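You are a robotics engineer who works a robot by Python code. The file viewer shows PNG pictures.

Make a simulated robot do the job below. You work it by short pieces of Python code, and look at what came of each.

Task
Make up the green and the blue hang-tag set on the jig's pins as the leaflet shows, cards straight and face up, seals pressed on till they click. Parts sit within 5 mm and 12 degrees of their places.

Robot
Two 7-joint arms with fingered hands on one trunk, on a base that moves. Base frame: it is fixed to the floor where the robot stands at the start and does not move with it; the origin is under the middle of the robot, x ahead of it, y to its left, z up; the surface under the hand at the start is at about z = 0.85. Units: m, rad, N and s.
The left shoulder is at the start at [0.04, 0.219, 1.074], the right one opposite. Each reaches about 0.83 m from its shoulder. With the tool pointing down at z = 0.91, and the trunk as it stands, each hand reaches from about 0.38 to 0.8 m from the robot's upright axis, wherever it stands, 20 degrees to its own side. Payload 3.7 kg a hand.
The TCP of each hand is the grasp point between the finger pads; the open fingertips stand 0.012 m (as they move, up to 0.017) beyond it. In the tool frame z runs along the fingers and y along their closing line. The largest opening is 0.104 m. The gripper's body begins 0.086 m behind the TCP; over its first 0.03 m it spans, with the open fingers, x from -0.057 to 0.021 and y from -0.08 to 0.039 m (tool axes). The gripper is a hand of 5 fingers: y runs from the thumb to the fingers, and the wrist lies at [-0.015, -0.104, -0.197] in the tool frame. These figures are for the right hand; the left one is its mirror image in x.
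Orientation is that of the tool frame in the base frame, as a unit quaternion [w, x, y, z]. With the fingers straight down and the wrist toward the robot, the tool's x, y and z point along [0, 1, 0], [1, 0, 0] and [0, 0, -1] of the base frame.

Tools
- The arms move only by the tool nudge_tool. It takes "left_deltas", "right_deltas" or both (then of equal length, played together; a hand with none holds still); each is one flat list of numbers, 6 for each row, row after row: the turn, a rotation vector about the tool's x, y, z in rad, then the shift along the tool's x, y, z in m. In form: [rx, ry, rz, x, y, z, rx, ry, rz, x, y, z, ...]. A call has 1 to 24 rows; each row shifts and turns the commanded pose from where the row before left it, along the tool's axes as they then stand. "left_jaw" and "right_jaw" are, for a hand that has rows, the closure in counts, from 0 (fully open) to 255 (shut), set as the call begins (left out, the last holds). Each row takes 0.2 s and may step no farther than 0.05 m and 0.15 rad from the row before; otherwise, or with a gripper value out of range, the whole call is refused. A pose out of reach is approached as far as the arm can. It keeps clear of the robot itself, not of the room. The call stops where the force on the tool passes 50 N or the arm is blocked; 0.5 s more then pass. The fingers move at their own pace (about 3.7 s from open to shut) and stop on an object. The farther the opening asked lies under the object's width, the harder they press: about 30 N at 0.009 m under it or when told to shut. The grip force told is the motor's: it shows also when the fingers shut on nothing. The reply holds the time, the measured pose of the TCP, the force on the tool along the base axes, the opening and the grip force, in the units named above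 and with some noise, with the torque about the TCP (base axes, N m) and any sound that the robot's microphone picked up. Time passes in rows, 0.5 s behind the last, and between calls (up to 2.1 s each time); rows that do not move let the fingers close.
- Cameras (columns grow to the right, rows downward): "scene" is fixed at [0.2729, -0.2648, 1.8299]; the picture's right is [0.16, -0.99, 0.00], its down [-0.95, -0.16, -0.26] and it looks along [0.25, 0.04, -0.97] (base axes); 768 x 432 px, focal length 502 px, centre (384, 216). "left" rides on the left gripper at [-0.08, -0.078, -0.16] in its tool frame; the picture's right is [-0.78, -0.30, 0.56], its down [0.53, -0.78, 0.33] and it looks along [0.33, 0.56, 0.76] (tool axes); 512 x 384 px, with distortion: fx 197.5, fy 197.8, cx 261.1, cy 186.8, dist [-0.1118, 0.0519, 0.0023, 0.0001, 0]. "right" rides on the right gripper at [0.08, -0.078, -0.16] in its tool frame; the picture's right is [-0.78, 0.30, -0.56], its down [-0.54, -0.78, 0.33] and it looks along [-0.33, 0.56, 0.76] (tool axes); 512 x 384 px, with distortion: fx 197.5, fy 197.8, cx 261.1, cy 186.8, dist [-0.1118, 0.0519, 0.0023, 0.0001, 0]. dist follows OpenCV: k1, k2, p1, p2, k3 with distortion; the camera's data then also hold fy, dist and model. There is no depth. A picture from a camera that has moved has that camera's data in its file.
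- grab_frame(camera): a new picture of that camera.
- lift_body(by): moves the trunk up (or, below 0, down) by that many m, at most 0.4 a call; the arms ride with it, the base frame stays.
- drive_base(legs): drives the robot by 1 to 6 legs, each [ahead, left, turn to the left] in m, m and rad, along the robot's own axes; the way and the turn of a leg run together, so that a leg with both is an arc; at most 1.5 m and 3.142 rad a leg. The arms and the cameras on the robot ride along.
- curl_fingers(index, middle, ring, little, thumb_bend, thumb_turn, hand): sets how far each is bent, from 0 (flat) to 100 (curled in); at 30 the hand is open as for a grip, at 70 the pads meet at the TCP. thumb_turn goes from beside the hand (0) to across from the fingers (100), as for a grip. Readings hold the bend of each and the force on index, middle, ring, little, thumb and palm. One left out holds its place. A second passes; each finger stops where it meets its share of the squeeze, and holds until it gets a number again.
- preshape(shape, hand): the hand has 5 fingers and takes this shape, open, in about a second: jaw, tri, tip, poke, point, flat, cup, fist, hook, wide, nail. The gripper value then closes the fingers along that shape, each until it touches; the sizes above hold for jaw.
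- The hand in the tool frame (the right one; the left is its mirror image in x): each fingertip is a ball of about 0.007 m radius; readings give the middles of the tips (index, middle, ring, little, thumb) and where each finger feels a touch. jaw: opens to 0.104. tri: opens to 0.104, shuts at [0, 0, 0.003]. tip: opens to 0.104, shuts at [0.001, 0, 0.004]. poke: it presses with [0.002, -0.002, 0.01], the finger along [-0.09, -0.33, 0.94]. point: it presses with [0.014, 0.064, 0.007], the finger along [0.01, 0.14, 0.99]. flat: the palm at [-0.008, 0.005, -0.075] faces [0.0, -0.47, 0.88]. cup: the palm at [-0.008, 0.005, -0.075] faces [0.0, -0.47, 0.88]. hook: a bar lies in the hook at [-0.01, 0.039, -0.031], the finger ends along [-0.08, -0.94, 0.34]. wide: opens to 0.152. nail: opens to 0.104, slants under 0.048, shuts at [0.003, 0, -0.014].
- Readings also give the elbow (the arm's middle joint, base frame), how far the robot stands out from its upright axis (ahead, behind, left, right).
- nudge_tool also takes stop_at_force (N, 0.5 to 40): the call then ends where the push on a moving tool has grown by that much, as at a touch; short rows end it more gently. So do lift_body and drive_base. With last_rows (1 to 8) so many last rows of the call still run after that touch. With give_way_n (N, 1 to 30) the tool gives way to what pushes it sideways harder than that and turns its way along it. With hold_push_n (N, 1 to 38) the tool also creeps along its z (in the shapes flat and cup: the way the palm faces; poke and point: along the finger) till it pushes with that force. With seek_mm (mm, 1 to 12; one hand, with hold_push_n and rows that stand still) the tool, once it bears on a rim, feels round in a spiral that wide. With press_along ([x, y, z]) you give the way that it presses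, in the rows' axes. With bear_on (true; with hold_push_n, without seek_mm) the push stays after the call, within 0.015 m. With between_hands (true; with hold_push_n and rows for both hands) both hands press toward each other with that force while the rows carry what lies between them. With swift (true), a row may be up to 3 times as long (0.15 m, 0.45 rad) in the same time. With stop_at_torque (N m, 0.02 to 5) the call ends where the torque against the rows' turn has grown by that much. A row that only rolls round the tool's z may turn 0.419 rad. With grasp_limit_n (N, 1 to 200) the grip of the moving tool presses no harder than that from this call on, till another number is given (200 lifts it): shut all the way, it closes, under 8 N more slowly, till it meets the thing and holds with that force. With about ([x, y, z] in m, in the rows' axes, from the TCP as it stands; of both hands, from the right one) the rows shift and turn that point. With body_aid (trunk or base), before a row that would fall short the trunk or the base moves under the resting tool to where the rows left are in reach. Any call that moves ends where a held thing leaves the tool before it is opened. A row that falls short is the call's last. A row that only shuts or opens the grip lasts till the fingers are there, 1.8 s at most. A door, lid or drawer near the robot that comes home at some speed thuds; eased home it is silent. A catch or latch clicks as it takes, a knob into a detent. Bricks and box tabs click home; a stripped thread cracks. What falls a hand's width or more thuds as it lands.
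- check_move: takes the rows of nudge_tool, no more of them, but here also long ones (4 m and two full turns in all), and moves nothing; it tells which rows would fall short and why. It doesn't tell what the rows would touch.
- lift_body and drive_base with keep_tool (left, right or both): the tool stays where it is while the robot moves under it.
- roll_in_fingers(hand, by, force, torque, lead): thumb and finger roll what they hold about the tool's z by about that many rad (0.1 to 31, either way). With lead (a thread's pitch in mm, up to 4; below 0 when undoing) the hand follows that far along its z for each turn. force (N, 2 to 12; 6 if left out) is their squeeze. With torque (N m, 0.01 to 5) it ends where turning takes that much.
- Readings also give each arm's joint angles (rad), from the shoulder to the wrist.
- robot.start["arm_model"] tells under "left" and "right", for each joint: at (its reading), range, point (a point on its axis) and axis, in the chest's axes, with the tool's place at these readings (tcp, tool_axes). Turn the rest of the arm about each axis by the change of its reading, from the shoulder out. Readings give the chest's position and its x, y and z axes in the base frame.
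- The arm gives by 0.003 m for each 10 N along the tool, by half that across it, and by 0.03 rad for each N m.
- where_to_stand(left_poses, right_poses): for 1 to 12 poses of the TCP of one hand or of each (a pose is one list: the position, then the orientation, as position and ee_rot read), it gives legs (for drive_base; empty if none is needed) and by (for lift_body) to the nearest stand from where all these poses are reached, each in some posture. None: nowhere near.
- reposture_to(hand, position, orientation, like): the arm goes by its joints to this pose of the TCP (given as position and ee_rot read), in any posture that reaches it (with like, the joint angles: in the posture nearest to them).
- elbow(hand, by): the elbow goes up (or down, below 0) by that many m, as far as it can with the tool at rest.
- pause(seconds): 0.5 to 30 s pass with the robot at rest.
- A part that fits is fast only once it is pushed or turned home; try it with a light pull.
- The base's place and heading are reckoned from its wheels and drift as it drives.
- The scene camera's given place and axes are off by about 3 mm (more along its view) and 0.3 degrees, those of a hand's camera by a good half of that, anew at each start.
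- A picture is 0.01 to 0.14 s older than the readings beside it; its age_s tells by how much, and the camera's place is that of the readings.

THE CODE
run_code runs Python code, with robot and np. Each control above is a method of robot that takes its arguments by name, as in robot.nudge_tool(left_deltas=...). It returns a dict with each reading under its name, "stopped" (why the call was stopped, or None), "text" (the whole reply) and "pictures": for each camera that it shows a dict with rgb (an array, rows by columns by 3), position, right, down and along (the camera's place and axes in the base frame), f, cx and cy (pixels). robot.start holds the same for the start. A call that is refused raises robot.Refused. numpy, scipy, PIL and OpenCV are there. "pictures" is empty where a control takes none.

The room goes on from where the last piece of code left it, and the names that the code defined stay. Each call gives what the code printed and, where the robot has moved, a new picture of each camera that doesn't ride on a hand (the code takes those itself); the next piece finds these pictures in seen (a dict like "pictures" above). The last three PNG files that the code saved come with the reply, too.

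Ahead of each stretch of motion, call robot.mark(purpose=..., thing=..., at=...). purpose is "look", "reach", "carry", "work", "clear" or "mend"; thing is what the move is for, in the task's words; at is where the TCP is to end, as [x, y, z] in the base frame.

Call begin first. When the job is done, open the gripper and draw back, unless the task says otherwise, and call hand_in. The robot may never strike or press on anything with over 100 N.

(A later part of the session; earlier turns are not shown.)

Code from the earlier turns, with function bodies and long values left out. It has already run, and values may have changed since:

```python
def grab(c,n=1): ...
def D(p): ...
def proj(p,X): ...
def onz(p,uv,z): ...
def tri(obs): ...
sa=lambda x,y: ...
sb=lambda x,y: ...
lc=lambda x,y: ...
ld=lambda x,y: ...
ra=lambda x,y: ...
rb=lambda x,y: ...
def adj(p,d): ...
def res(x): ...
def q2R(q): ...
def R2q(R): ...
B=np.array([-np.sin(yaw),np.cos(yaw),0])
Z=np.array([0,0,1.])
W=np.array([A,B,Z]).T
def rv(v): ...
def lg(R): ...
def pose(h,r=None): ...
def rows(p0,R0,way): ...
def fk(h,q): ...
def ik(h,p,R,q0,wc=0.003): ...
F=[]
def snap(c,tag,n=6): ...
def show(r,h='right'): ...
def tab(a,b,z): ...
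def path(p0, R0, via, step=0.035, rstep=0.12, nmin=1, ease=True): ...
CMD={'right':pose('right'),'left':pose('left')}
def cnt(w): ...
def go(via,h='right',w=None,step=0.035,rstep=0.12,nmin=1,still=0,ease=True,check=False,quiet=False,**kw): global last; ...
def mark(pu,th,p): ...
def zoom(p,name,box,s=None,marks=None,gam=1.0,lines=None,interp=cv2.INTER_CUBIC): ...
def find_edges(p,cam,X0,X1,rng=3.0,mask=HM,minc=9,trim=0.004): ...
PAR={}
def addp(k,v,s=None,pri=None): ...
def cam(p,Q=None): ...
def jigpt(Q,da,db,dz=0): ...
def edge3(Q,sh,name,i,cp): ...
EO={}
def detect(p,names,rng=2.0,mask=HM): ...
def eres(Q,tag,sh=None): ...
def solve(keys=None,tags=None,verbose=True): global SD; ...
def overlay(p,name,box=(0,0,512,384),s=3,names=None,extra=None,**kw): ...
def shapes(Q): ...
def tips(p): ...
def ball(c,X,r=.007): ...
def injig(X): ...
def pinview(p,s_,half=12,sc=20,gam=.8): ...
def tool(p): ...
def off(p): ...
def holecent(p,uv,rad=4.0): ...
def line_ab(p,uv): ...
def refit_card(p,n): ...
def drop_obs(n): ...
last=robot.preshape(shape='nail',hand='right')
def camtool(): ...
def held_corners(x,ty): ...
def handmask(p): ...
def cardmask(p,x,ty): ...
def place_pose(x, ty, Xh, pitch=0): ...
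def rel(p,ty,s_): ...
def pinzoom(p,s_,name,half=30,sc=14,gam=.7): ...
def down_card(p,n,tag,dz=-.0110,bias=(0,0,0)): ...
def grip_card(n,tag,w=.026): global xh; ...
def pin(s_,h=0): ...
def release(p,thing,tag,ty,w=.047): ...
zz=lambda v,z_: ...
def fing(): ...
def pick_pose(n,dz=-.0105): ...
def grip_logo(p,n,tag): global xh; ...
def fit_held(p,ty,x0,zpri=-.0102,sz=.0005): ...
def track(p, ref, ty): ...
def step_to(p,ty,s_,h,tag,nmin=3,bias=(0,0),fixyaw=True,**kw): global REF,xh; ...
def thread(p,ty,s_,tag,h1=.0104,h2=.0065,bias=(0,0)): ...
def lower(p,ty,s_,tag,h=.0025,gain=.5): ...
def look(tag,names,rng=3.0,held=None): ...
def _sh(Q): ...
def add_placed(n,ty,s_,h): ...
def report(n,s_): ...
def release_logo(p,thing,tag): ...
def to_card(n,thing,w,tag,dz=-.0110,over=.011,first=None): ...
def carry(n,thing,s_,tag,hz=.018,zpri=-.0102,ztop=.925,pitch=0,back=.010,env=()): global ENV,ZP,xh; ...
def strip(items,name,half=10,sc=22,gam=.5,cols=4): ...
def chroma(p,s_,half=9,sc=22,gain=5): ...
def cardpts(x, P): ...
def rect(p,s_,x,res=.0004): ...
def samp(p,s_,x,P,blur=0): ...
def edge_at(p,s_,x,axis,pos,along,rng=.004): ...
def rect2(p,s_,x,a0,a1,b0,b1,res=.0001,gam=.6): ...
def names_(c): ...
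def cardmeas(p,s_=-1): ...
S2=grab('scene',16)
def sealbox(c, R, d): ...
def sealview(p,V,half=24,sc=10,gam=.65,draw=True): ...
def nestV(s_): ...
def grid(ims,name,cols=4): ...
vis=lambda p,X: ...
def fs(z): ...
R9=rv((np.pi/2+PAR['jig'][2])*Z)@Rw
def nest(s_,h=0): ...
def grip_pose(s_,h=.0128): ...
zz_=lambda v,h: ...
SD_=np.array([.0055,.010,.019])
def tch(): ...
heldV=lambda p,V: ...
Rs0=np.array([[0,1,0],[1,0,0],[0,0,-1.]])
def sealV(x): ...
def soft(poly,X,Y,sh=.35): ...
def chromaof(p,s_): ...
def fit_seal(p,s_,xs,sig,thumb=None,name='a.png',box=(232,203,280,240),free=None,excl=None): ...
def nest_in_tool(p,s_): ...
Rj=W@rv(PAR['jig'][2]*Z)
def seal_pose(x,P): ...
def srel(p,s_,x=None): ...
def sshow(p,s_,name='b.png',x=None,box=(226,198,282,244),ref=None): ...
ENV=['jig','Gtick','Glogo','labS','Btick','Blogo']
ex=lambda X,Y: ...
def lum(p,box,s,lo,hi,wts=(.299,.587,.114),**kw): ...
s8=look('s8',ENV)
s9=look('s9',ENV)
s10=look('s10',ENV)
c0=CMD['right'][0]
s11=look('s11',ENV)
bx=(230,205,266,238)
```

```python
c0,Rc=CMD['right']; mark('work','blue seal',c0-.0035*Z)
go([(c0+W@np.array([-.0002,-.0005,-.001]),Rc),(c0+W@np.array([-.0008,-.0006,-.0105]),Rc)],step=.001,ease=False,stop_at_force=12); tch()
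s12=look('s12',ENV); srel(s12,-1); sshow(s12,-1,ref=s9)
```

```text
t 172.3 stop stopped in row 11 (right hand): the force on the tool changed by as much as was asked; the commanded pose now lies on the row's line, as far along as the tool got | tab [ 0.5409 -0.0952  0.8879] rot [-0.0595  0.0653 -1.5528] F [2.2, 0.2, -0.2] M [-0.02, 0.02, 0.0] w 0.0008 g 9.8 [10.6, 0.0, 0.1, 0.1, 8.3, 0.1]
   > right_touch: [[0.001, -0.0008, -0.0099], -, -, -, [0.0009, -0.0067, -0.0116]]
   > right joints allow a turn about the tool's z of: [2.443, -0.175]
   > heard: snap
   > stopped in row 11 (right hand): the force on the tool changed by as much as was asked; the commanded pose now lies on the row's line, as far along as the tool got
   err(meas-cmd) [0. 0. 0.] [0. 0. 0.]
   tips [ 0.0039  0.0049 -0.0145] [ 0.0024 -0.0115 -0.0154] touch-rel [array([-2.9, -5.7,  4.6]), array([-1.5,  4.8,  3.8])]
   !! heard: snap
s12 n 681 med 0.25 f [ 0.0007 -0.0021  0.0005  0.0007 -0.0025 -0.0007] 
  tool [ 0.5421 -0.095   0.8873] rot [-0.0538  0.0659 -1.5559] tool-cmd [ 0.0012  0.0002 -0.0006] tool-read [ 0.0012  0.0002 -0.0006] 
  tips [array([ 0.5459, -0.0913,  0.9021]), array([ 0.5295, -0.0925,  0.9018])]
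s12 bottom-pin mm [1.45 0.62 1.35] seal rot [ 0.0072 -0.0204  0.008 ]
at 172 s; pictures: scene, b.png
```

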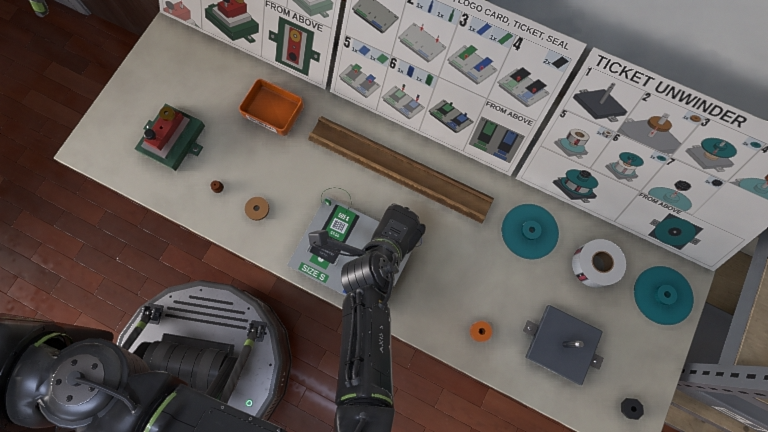

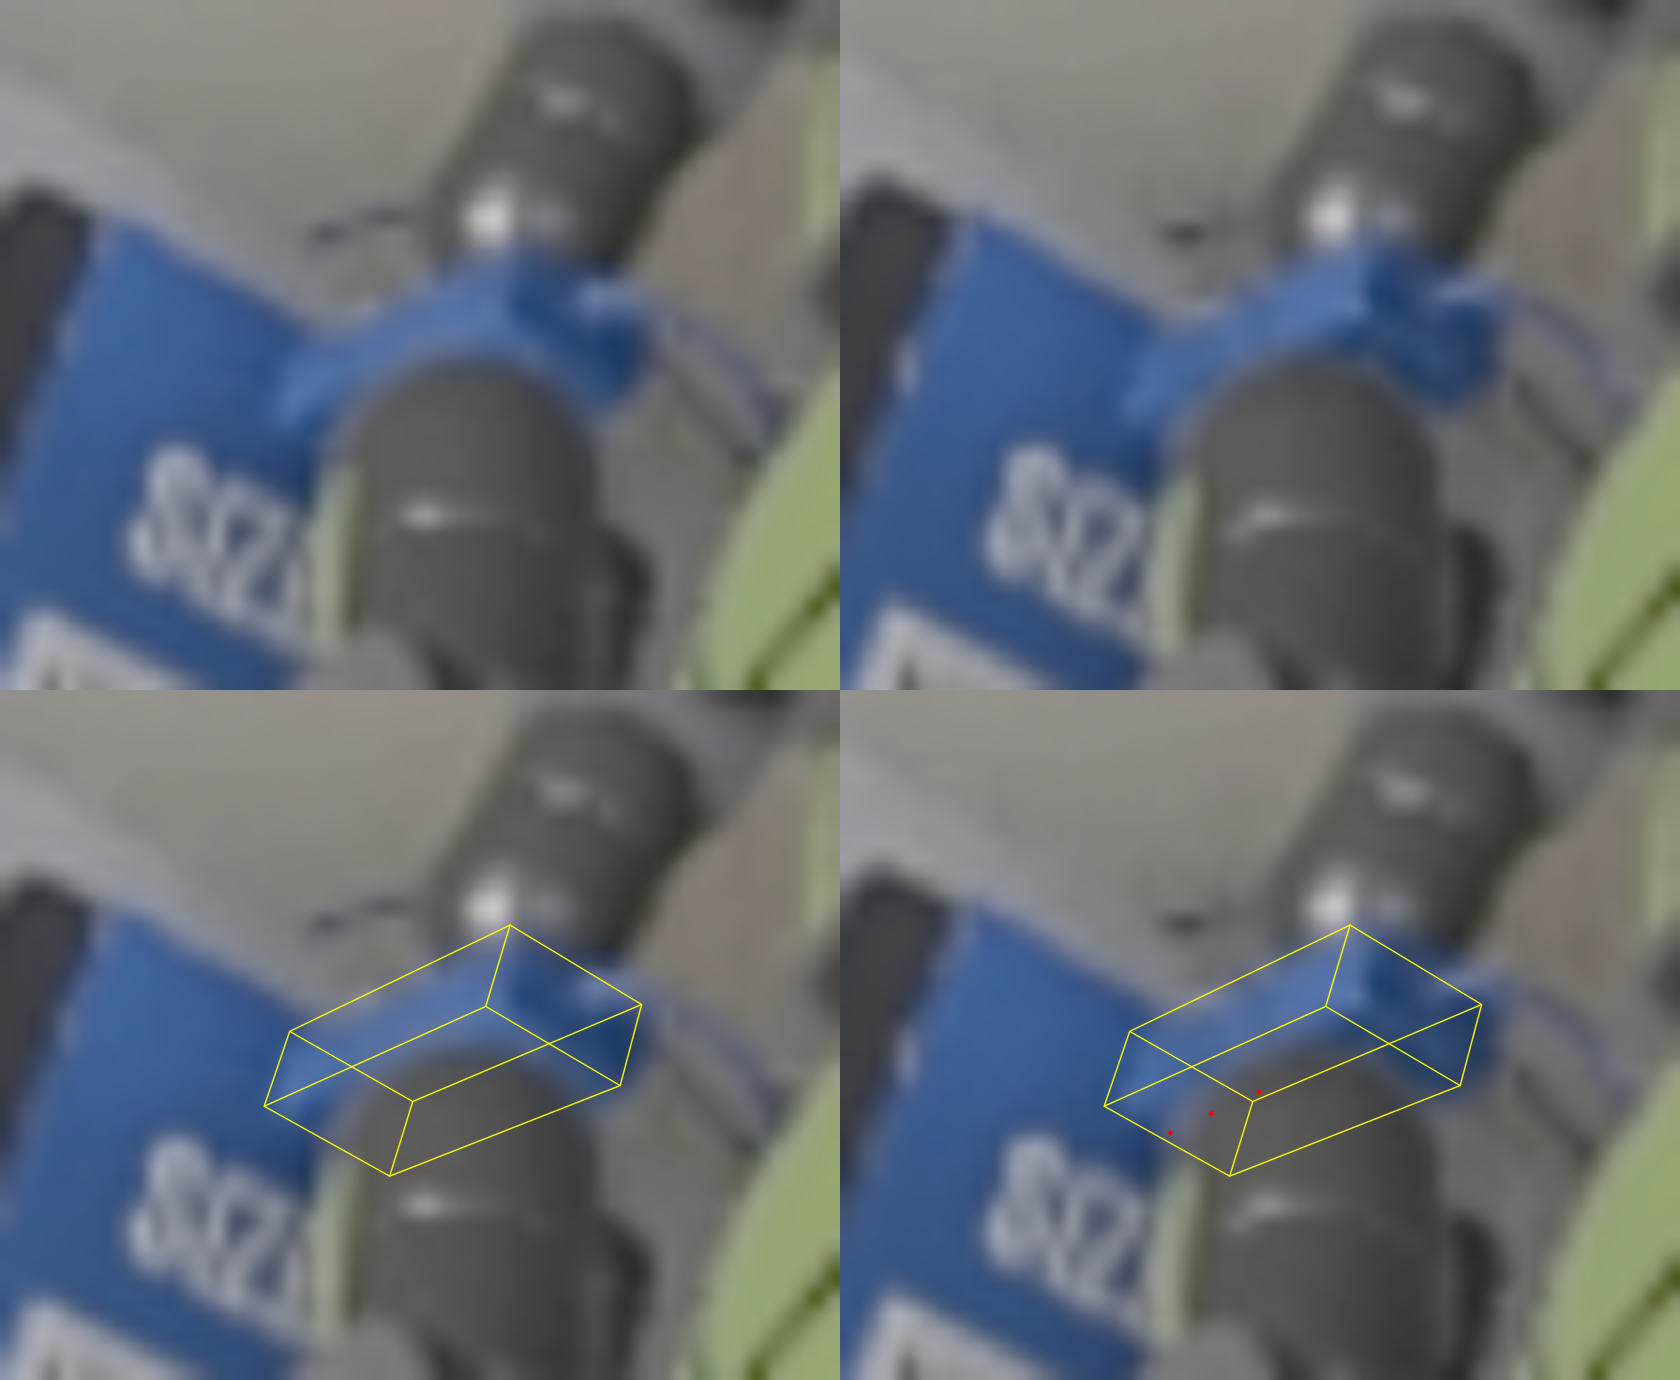

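```python
print([(p['tag'],p['last'].get('heard')) for p in F if p.get('last') and p['last'].get('heard')])
c0,Rc=CMD['right']; mark('clear','blue seal',c0+.018*Z)
go([],w=.022,still=1,grasp_limit_n=200); tch()
s13=look('s13',ENV)
def pinV(s_,h=.0044): return sealbox(pin(s_,h),Rj,[SD_[0],SD_[1],.025])
grid([sealview(s13,pinV(-1),half=30,sc=14,draw=dr_) for dr_ in (0,1)],'a.png',2)
if not last.get('heard'):
    Rg=R9@rv(np.array([-.05,0,.01])); PC=np.array([.0034,-.0028,-.0155]); gp=nest(1,.0132)-Rg@PC
    mark('reach','green seal',gp); e_=gp-tab(.0008,.0012,.0006)+.016*Z; dr=lg(Rc.T@Rg)
    go([(c0+.014*Z+.003*B,Rc),(zz_(c0+.25*(e_-c0),.030),Rc@rv(.3*dr)),(zz_(c0+.8*(e_-c0),.028),Rc@rv(.9*dr)),(e_,Rg)],step=.02); tch()
    ENV=['jig','Gtick','Glogo','labS']
    w1=look('w1',ENV,rng=4.0); overlay(w1,'b.png',names=ENV+['Btick','Blogo'],extra=[ball(cam(w1),x) for x in tips(w1)])
    grid([sealview(w1,nestV(1),half=36,sc=12,draw=dr_) for dr_ in (0,1)],'c.png',2); print(W.T@(tool(w1)[0]-gp),lg(Rg.T@tool(w1)[1]))
```

```text
[('s9', 'snap'), ('s11', 'pop'), ('s12', 'snap')]
t 173.7 stop None | tab [ 0.5379 -0.0959  0.8882] rot [-0.0595  0.0653 -1.5528] F [-0.5, -0.2, 0.4] M [0.0, -0.01, 0.03] w 0.0229 g 0.1 [0.0, 0.0, 0.0, 0.0, 0.0, 0.0]
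   > right_mean force: [1.06, 0.25, 0.11]
   > right joints allow a turn about the tool's z of: [2.443, -0.175]
   > heard: pop
   err(meas-cmd) [-0.003  -0.0007  0.0003] [0. 0. 0.]
   tips [ 0.004   0.0182 -0.0147] [ 0.0019 -0.0203 -0.0151] touch-rel None
   !! heard: pop
s13 n 712 med 0.25 f [-0.0003 -0.0013  0.0007 -0.0004 -0.0027 -0.0019] 
  tool [ 0.5409 -0.0958  0.8878] rot [-0.0561  0.0661 -1.5556] tool-cmd [-0.     -0.0006 -0.0001] tool-read [ 0.003   0.0001 -0.0004] 
  tips [array([ 0.558 , -0.0922,  0.9039]), array([ 0.5195, -0.0937,  0.9013])]
at 174 s; pictures: scene, a.png
```

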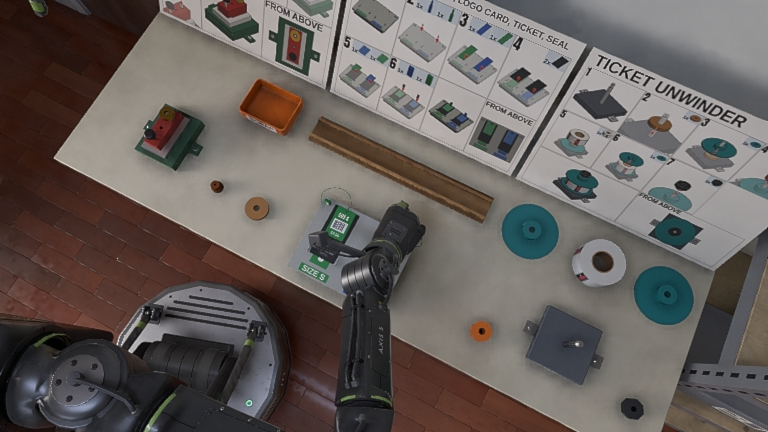

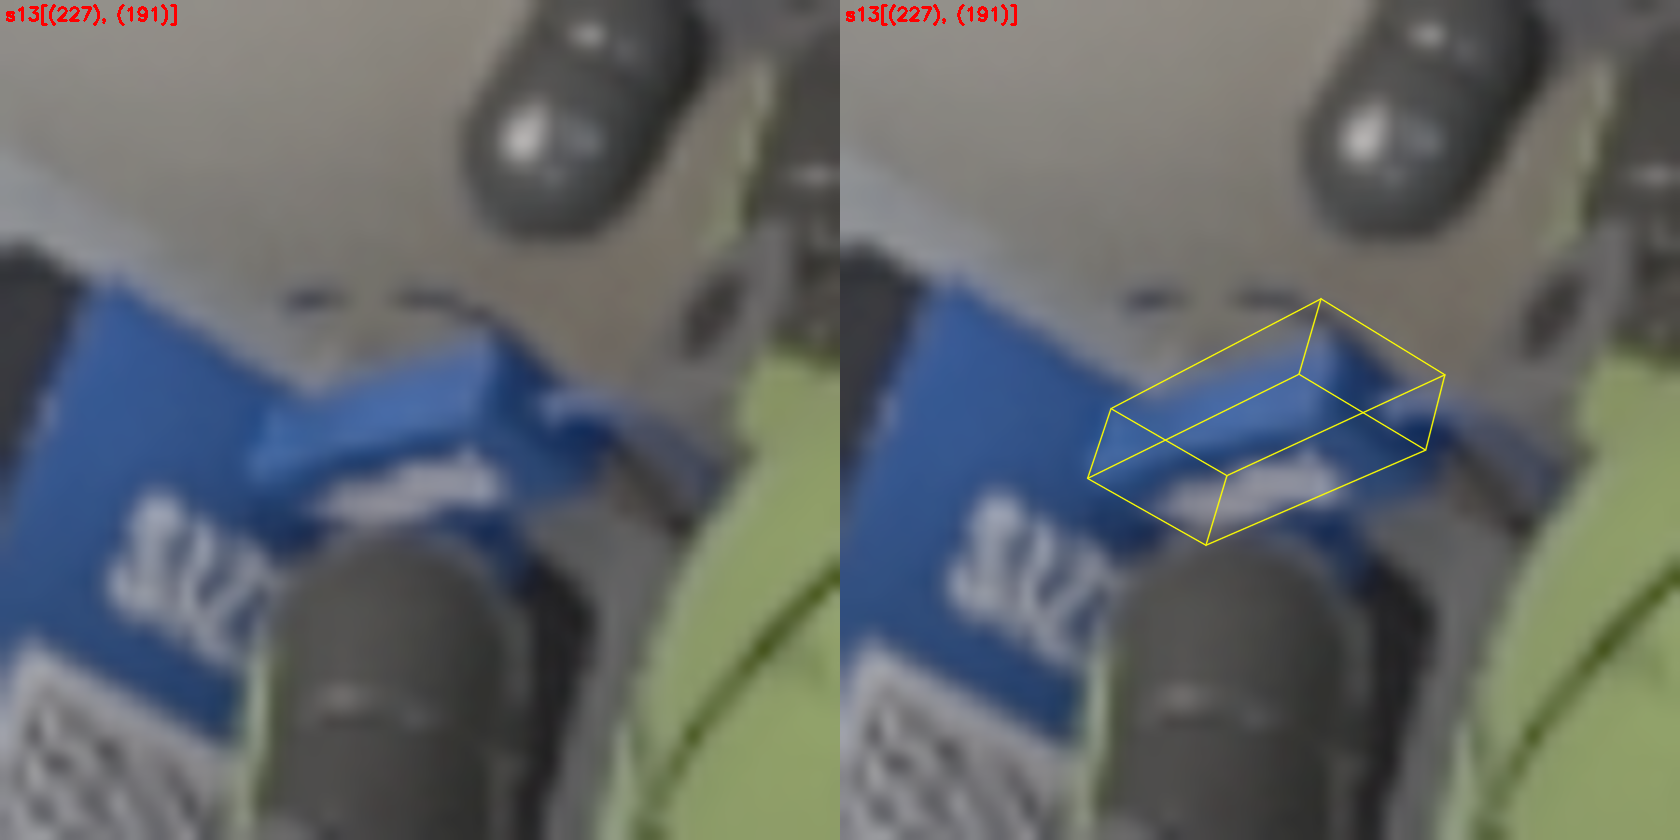

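```python
def top_of(p,s_,name='c.png',h=.0294,d0=(0,0)):
    # lean of a seal standing on its pin, from the colour outline of its upper end
    t,R=tool(p); xn=np.r_[R.T@(pin(s_,h)+tab(*d0,0)-t),lg(R.T@rv(W@np.array([-d0[1],d0[0],0])/.025)@Rj@Rs0.T),.025]
    u=proj(camtool(),sealV(xn)); m=np.round(u.mean(0)).astype(int)
    e0,e1=proj(cam(p),[jigpt(PAR,.0659+.0095,s_*.048+.02,.0016),jigpt(PAR,.0659+.0095,s_*.048-.02,.0016)])
    x=fit_seal(p,s_,xn,[.002,.002,.0001,.08,.01,.03,.0001],name=name,box=(m[0]-24,m[1]-18,m[0]+24,m[1]+19),excl=lambda X,Y:(Y>e0[1]+(X-e0[0])*(e1[1]-e0[1])/(e1[0]-e0[0])))
    d=W.T@(t+R@x[:3]-pin(s_)); print('   top-pin mm',np.round(d*1e3,2)); return d
dt=top_of(s13,-1,d0=(-.002,0))
NB=np.array([.0032,-.0013,-.0086])  # middle between the shut nail tips (picture frame)
c0,Rc=CMD['right']; t_,R_=tool(s13); over=pin(-1,.0294+.003)+tab(dt[0],dt[1]*.5,0)-R_@NB; mv=over-t_; print(W.T@mv)
mark('mend','blue seal',over-.003*Z)
go([(c0+(mv[2]+.002)*Z+.3*mv*[1,1,0],Rc)],step=.009,quiet=True)
go([(c0+mv,Rc)],w=0,nmin=4,grasp_limit_n=15); tch()
s14=look('s14',ENV); print('nails-pin',W.T@(tool(s14)[0]+tool(s14)[1]@NB-pin(-1)))
grid([sealview(s14,pinV(-1),half=36,sc=12,draw=dr_) for dr_ in (0,1)],'a.png',2)
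```

```text
s13 seal top [ 0.0016 -0.0042 -0.0237] rot [-0.0908 -0.0035 -0.0227] L 0.0250 bottom [ 0.0015 -0.0019  0.0012] px [252.1922 223.795 ] rms 5.3 amp [54. 94. 63.  9. -4.]
   top-pin mm [-1.87 -1.97 29.4 ]
[-0.0041 -0.0007  0.0178]
t 177.2 stop None | tab [ 0.5338 -0.0972  0.9052] rot [-0.062   0.0634 -1.5545] F [-0.5, 0.3, 0.3] M [0.0, 0.02, -0.03] w 0.0 g 15.1 [0.0, 0.1, 0.0, 0.0, 0.0, 0.0]
   > right joints allow a turn about the tool's z of: [2.443, -0.175]
   > heard: snap
   err(meas-cmd) [-0.0031 -0.0013 -0.0005] [-0.0004 -0.0027 -0.0017]
   tips [ 0.0042  0.0041 -0.013 ] [ 0.0017 -0.0062 -0.0138] touch-rel None
   !! heard: snap
s14 n 706 med 0.23 f [ 0.0009 -0.001   0.     -0.0017 -0.0025 -0.0024] 
  tool [ 0.5369 -0.0969  0.9059] rot [-0.0569  0.0648 -1.5551] tool-cmd [ 0.0001 -0.001   0.0002] tool-read [0.0032 0.0003 0.0007] 
  tips [array([ 0.5401, -0.0929,  0.9192]), array([ 0.5297, -0.0952,  0.9192])]
nails-pin [-0.0018 -0.0014  0.0326]
at 177 s; pictures: scene, c.png, a.png
```

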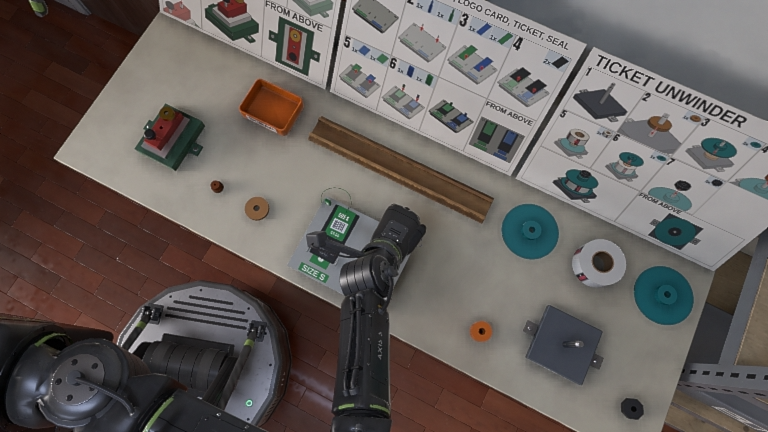

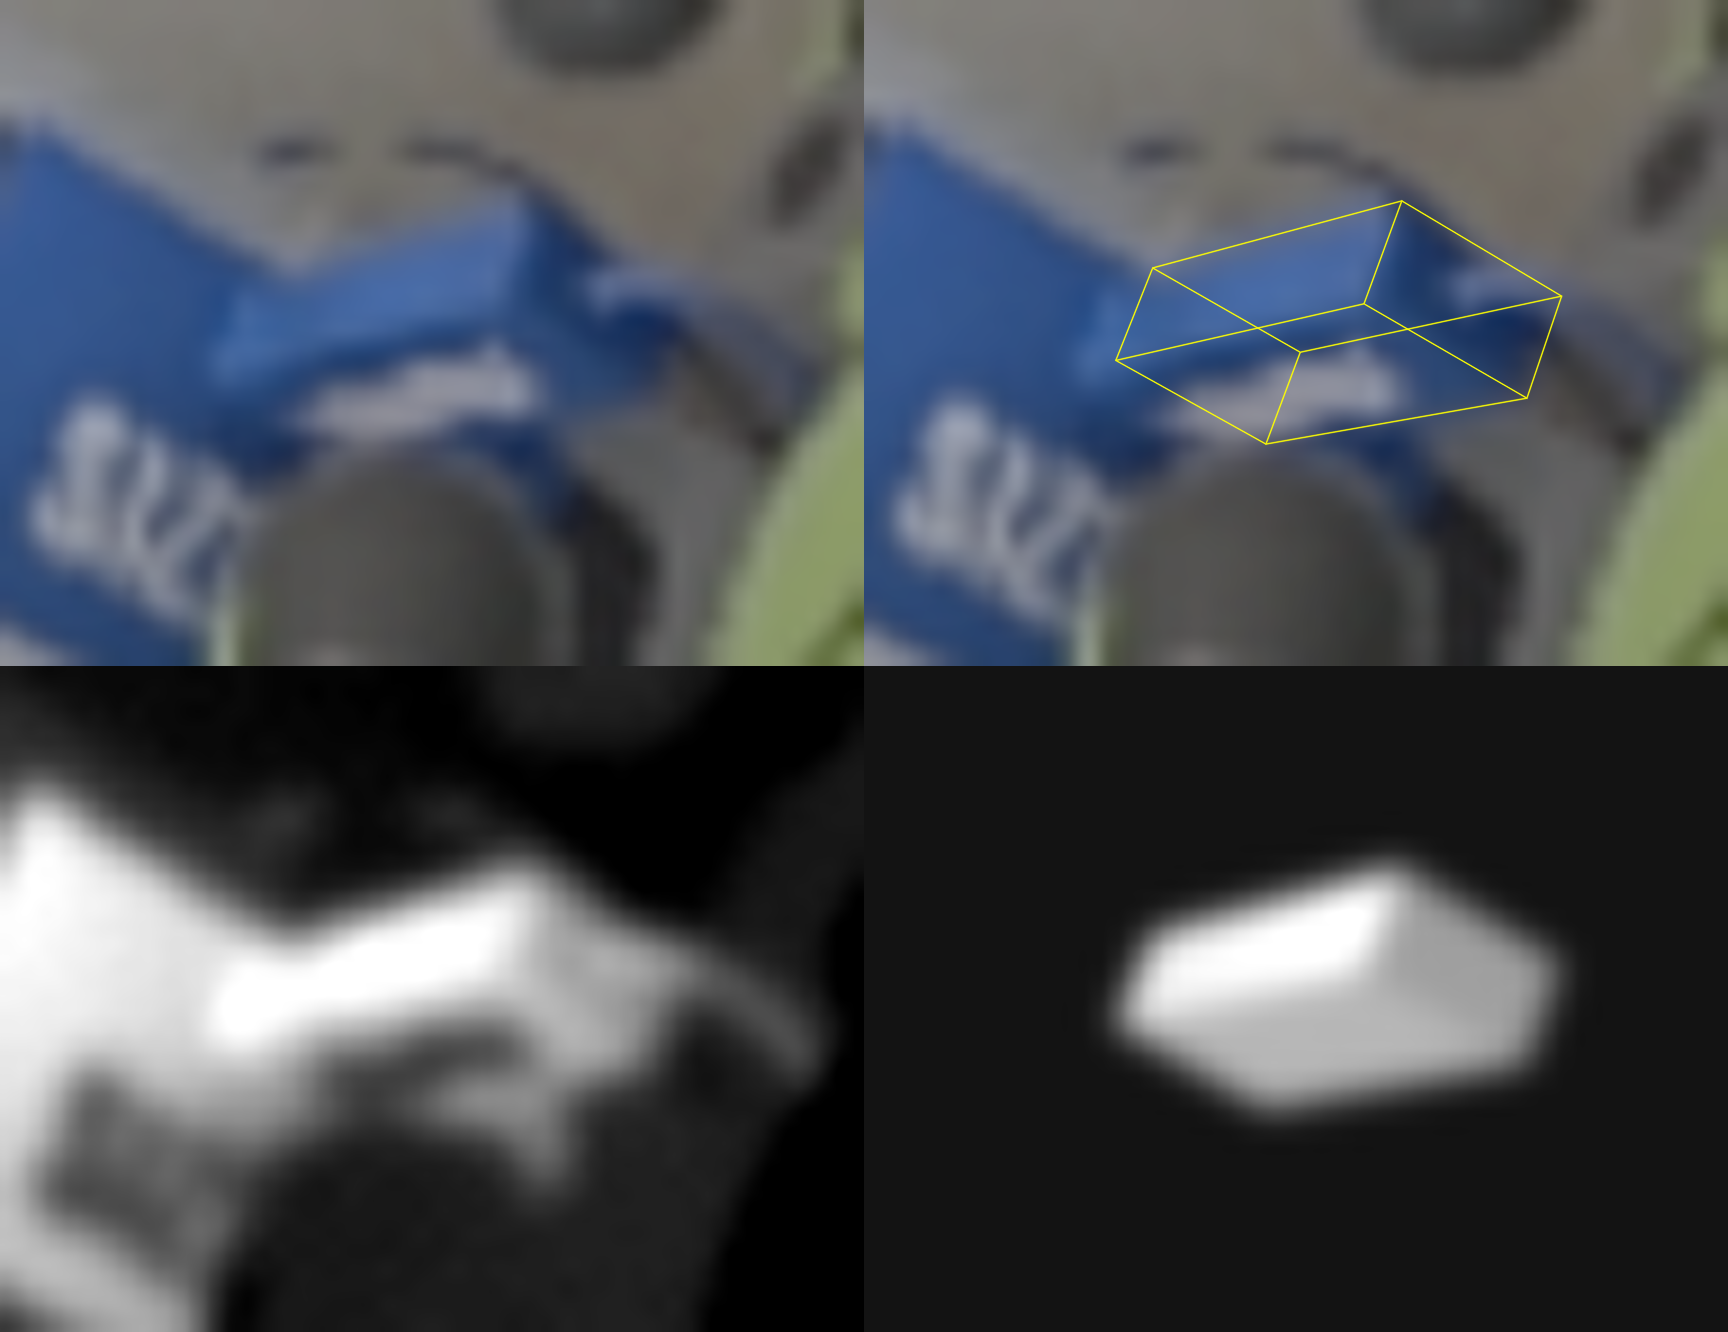

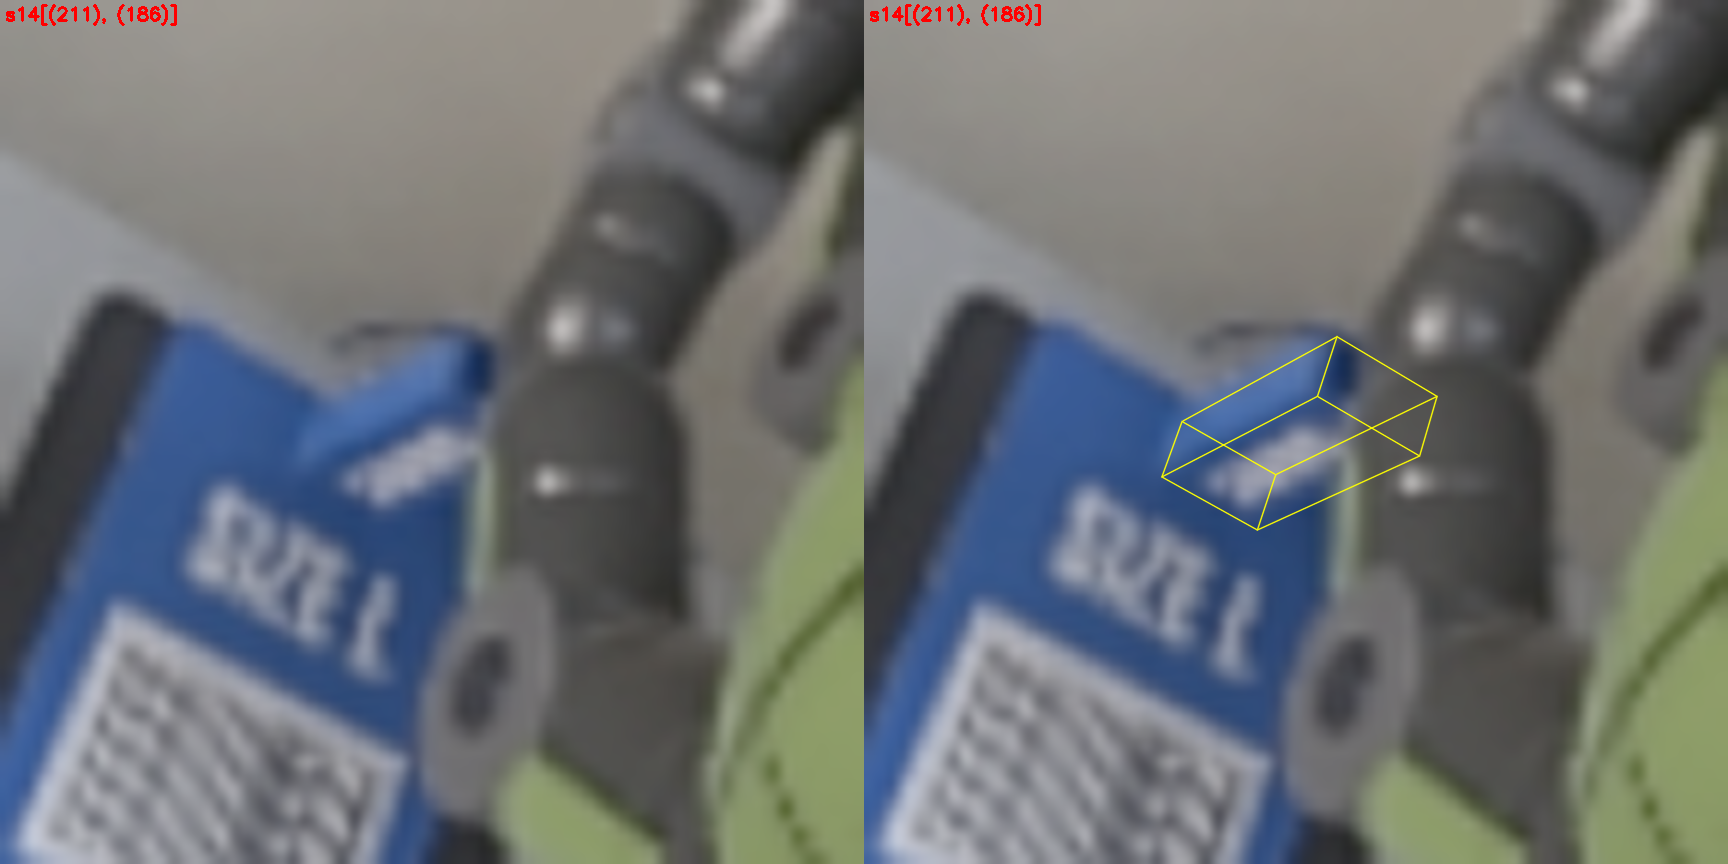

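```python
Rg=R9@rv(np.array([-.03,0,.01])); PC=np.array([.0034,-.0028,-.0155]); gp=nest(1,.0132)-Rg@PC
c0,Rc=CMD['right']; mark('reach','green seal',gp); e_=gp-tab(.0003,.0002,.0004)+.016*Z; dr=lg(Rc.T@Rg)
go([(c0+.006*Z+.003*B,Rc),(zz_(c0+.3*(e_-c0),.034),Rc@rv(.3*dr)),(zz_(c0+.85*(e_-c0),.027),Rc@rv(.9*dr)),(e_,Rg)],step=.02,w=.022,grasp_limit_n=200); tch()
ENV=['jig','Gtick','Glogo','labS']
w1=look('w1',ENV,rng=4.0); overlay(w1,'b.png',names=ENV+['Btick','Blogo'],extra=[ball(cam(w1),x) for x in tips(w1)])
grid([sealview(w1,nestV(1),half=36,sc=12,draw=dr_) for dr_ in (0,1)],'c.png',2); print(W.T@(tool(w1)[0]-gp),lg(Rg.T@tool(w1)[1]))
```

```text
t 179.9 stop None | tab [0.5378 0.0372 0.8939] rot [-0.0349  0.0211 -1.5524] F [0.2, 0.8, 0.2] M [0.01, -0.05, -0.02] w 0.0207 g 0.0 [0.0, 0.0, 0.0, 0.1, 0.0, 0.0]
   > right joints allow a turn about the tool's z of: [1.92, -0.524]
   err(meas-cmd) [-0.0024 -0.0022 -0.0013] [-0.0058 -0.0088  0.0054]
   tips [ 0.0024  0.0186 -0.0135] [ 0.0021 -0.0185 -0.0147] touch-rel None
w1 n 126 med 0.12 f [-0.     -0.0002  0.0013  0.0006 -0.0007 -0.0005] 
  tool [0.5395 0.0375 0.8936] rot [-0.0307  0.0224 -1.5525] tool-cmd [-0.0007 -0.0019 -0.0016] tool-read [ 0.0017  0.0004 -0.0003] 
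  tips [array([0.5577, 0.0397, 0.9077]), array([0.5206, 0.04  , 0.9076])]
b.png [0, 0, 512, 384] 3
[-0.001  -0.0021  0.014 ] [-0.0039 -0.0053  0.0053]
at 180 s; pictures: scene, b.png, c.png
```

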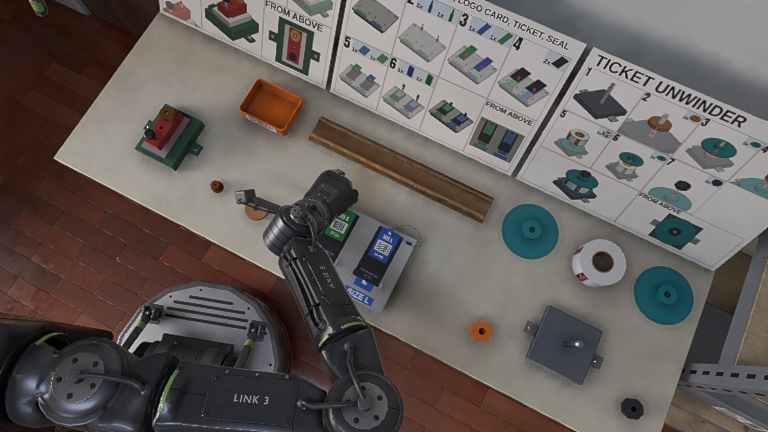

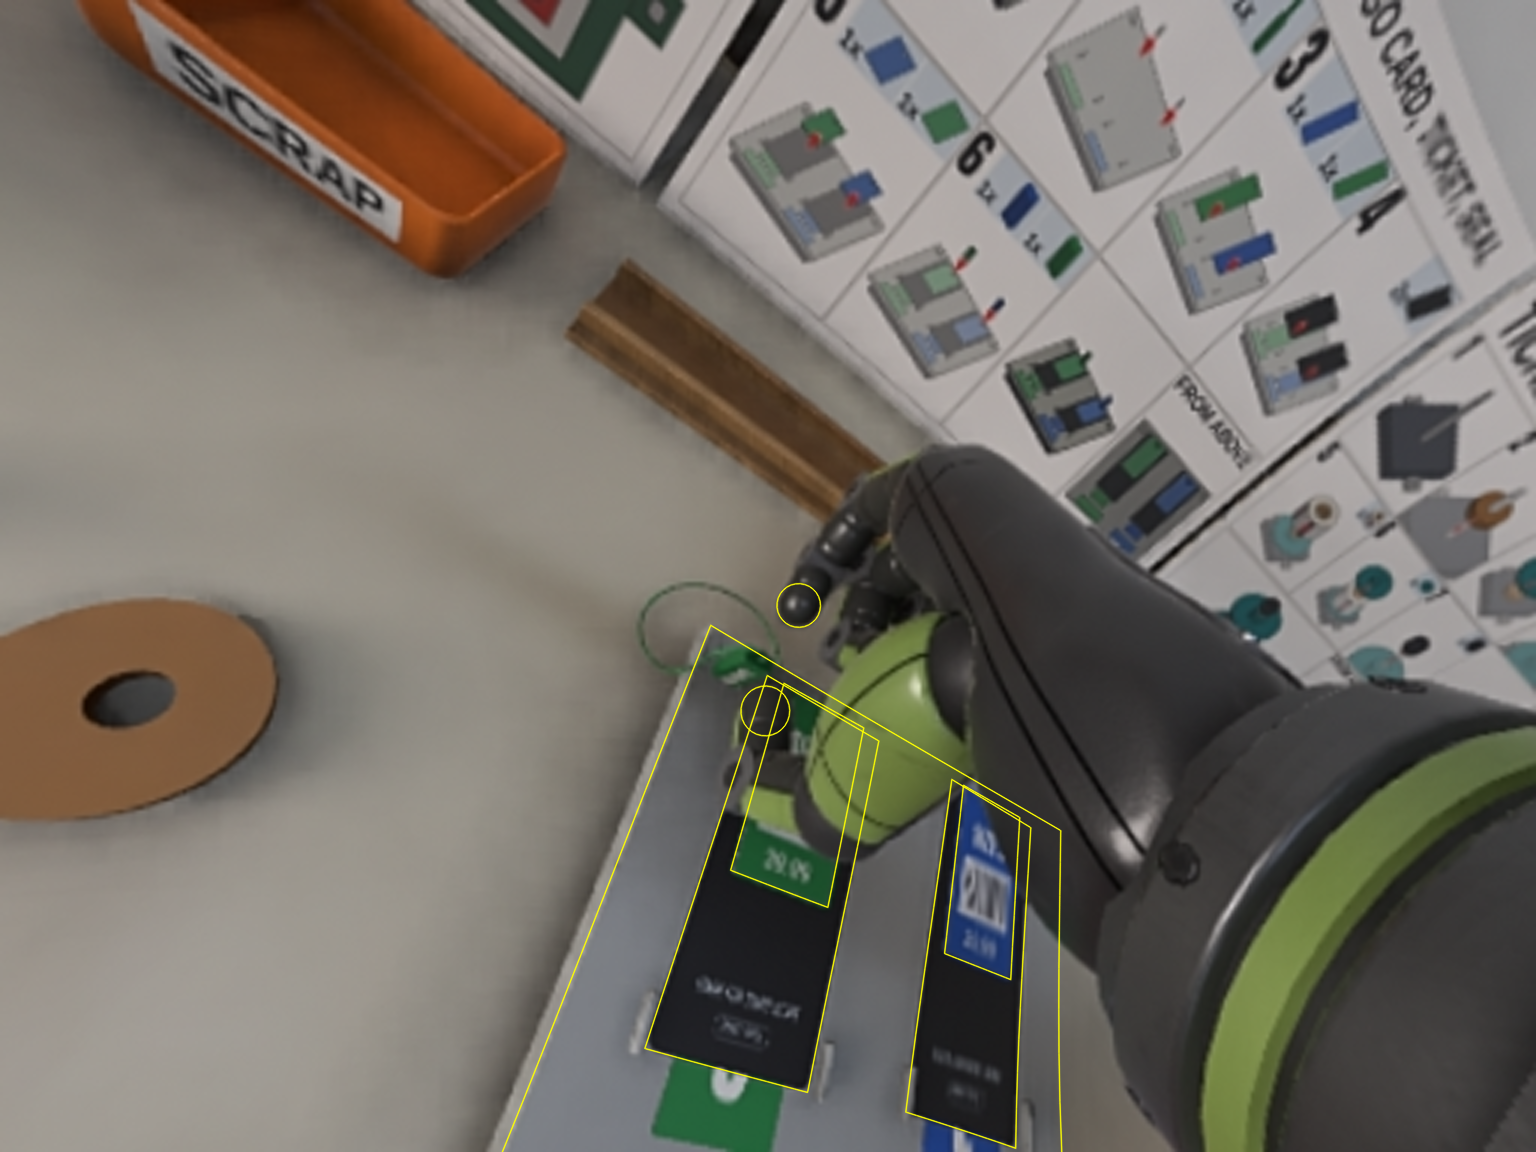

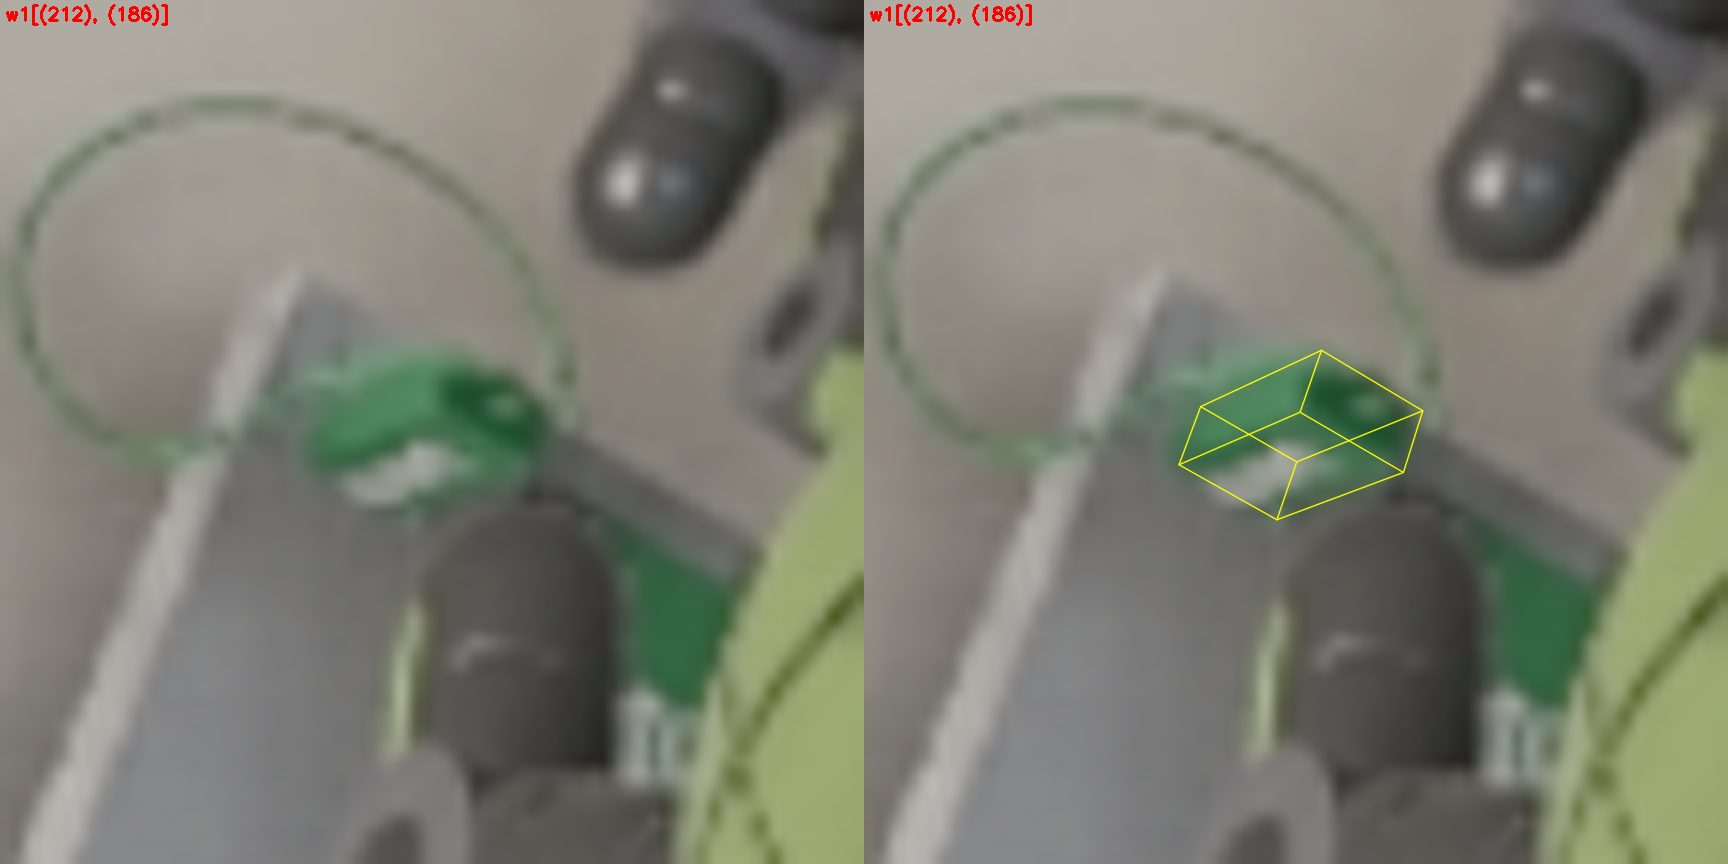

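```python
S3=grab('scene',16); grid([zoom(q,None,(365,215,435,275),13,gam=.75) for q in (S2,S3)],'a.png',2)
ENV=['jig','Gtick','Glogo','labS','Btick','Blogo']
go([(CMD['right'][0]+W@np.array([.0007,.0016,-.0148]),Rg)],step=.005,stop_at_force=3); tch()
w2=look('w2',ENV); e=W.T@(tool(w2)[0]-gp); print(e,lg(Rg.T@tool(w2)[1]))
ims=[sealview(w2,nestV(1),half=30,sc=13,draw=dr_) for dr_ in (0,1)]
if abs(e[0])<.0008 and abs(e[1])<.0012 and abs(e[2])<.002 and not last['stopped']:
    go([],w=0,still=6,grasp_limit_n=10); tch()
    w3=look('w3',ENV); print(W.T@(tool(w3)[0]-gp)); ims+=[sealview(w3,nestV(1),half=30,sc=13,draw=dr_) for dr_ in (0,1)]
grid(ims,'b.png',2)
```

```text
t 181.1 stop None | tab [0.5385 0.04   0.8799] rot [-0.0349  0.0211 -1.5524] F [-0.6, -0.3, -0.1] M [0.01, 0.04, 0.02] w 0.0207 g 0.0 [0.0, 0.1, 0.0, 0.0, 0.0, 0.0]
   > right joints allow a turn about the tool's z of: [1.92, -0.524]
   err(meas-cmd) [-0.0024 -0.001  -0.0005] [-0.0058 -0.0088  0.0054]
   tips [ 0.0024  0.0186 -0.0135] [ 0.0021 -0.0185 -0.0147] touch-rel None
w2 n 249 med 0.21 f [ 0.0001 -0.0003  0.0011  0.0016 -0.0013 -0.0009] 
  tool [0.5398 0.0389 0.8799] rot [-0.0295  0.0218 -1.5542] tool-cmd [-0.0011 -0.0021 -0.0005] tool-read [ 0.0013 -0.0011 -0.    ] 
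  tips [array([0.558, 0.041, 0.894]), array([0.5209, 0.0413, 0.8939])]
[-0.0007 -0.0007  0.0003] [-0.0028 -0.0049  0.0036]
t 183.8 stop None | tab [0.5384 0.0389 0.8796] rot [-0.0349  0.0211 -1.5524] F [2.3, -0.5, -0.2] M [-0.03, 0.02, -0.01] w 0.0009 g 9.6 [9.5, 0.0, 0.1, 0.1, 8.0, 0.0]
   > right_mean force: [0.75, -0.19, 0.01]
   > right_touch: [[0.0002, -0.0006, -0.0098], -, -, -, [0.0012, -0.0062, -0.0126]]
   > right joints allow a turn about the tool's z of: [1.92, -0.524]
   err(meas-cmd) [-0.0025 -0.0021 -0.0008] [-0.0058 -0.0088  0.0054]
   tips [ 0.0039  0.0062 -0.0125] [ 0.0015 -0.0106 -0.0158] touch-rel [array([-3.7, -6.8,  2.7]), array([-0.3,  4.4,  3.2])]
w3 n 238 med 0.15 f [ 0.0002 -0.0007  0.0006  0.0018 -0.0014  0.0004] 
  tool [0.5405 0.0394 0.8809] rot [-0.0299  0.0236 -1.5527] tool-cmd [-0.0004 -0.0016  0.0005] tool-read [0.0021 0.0005 0.0013] 
  tips [array([0.5463, 0.0432, 0.8936]), array([0.5294, 0.0411, 0.8963])]
[-0.     -0.0002  0.0013]
at 184 s; pictures: scene, a.png, b.png
```

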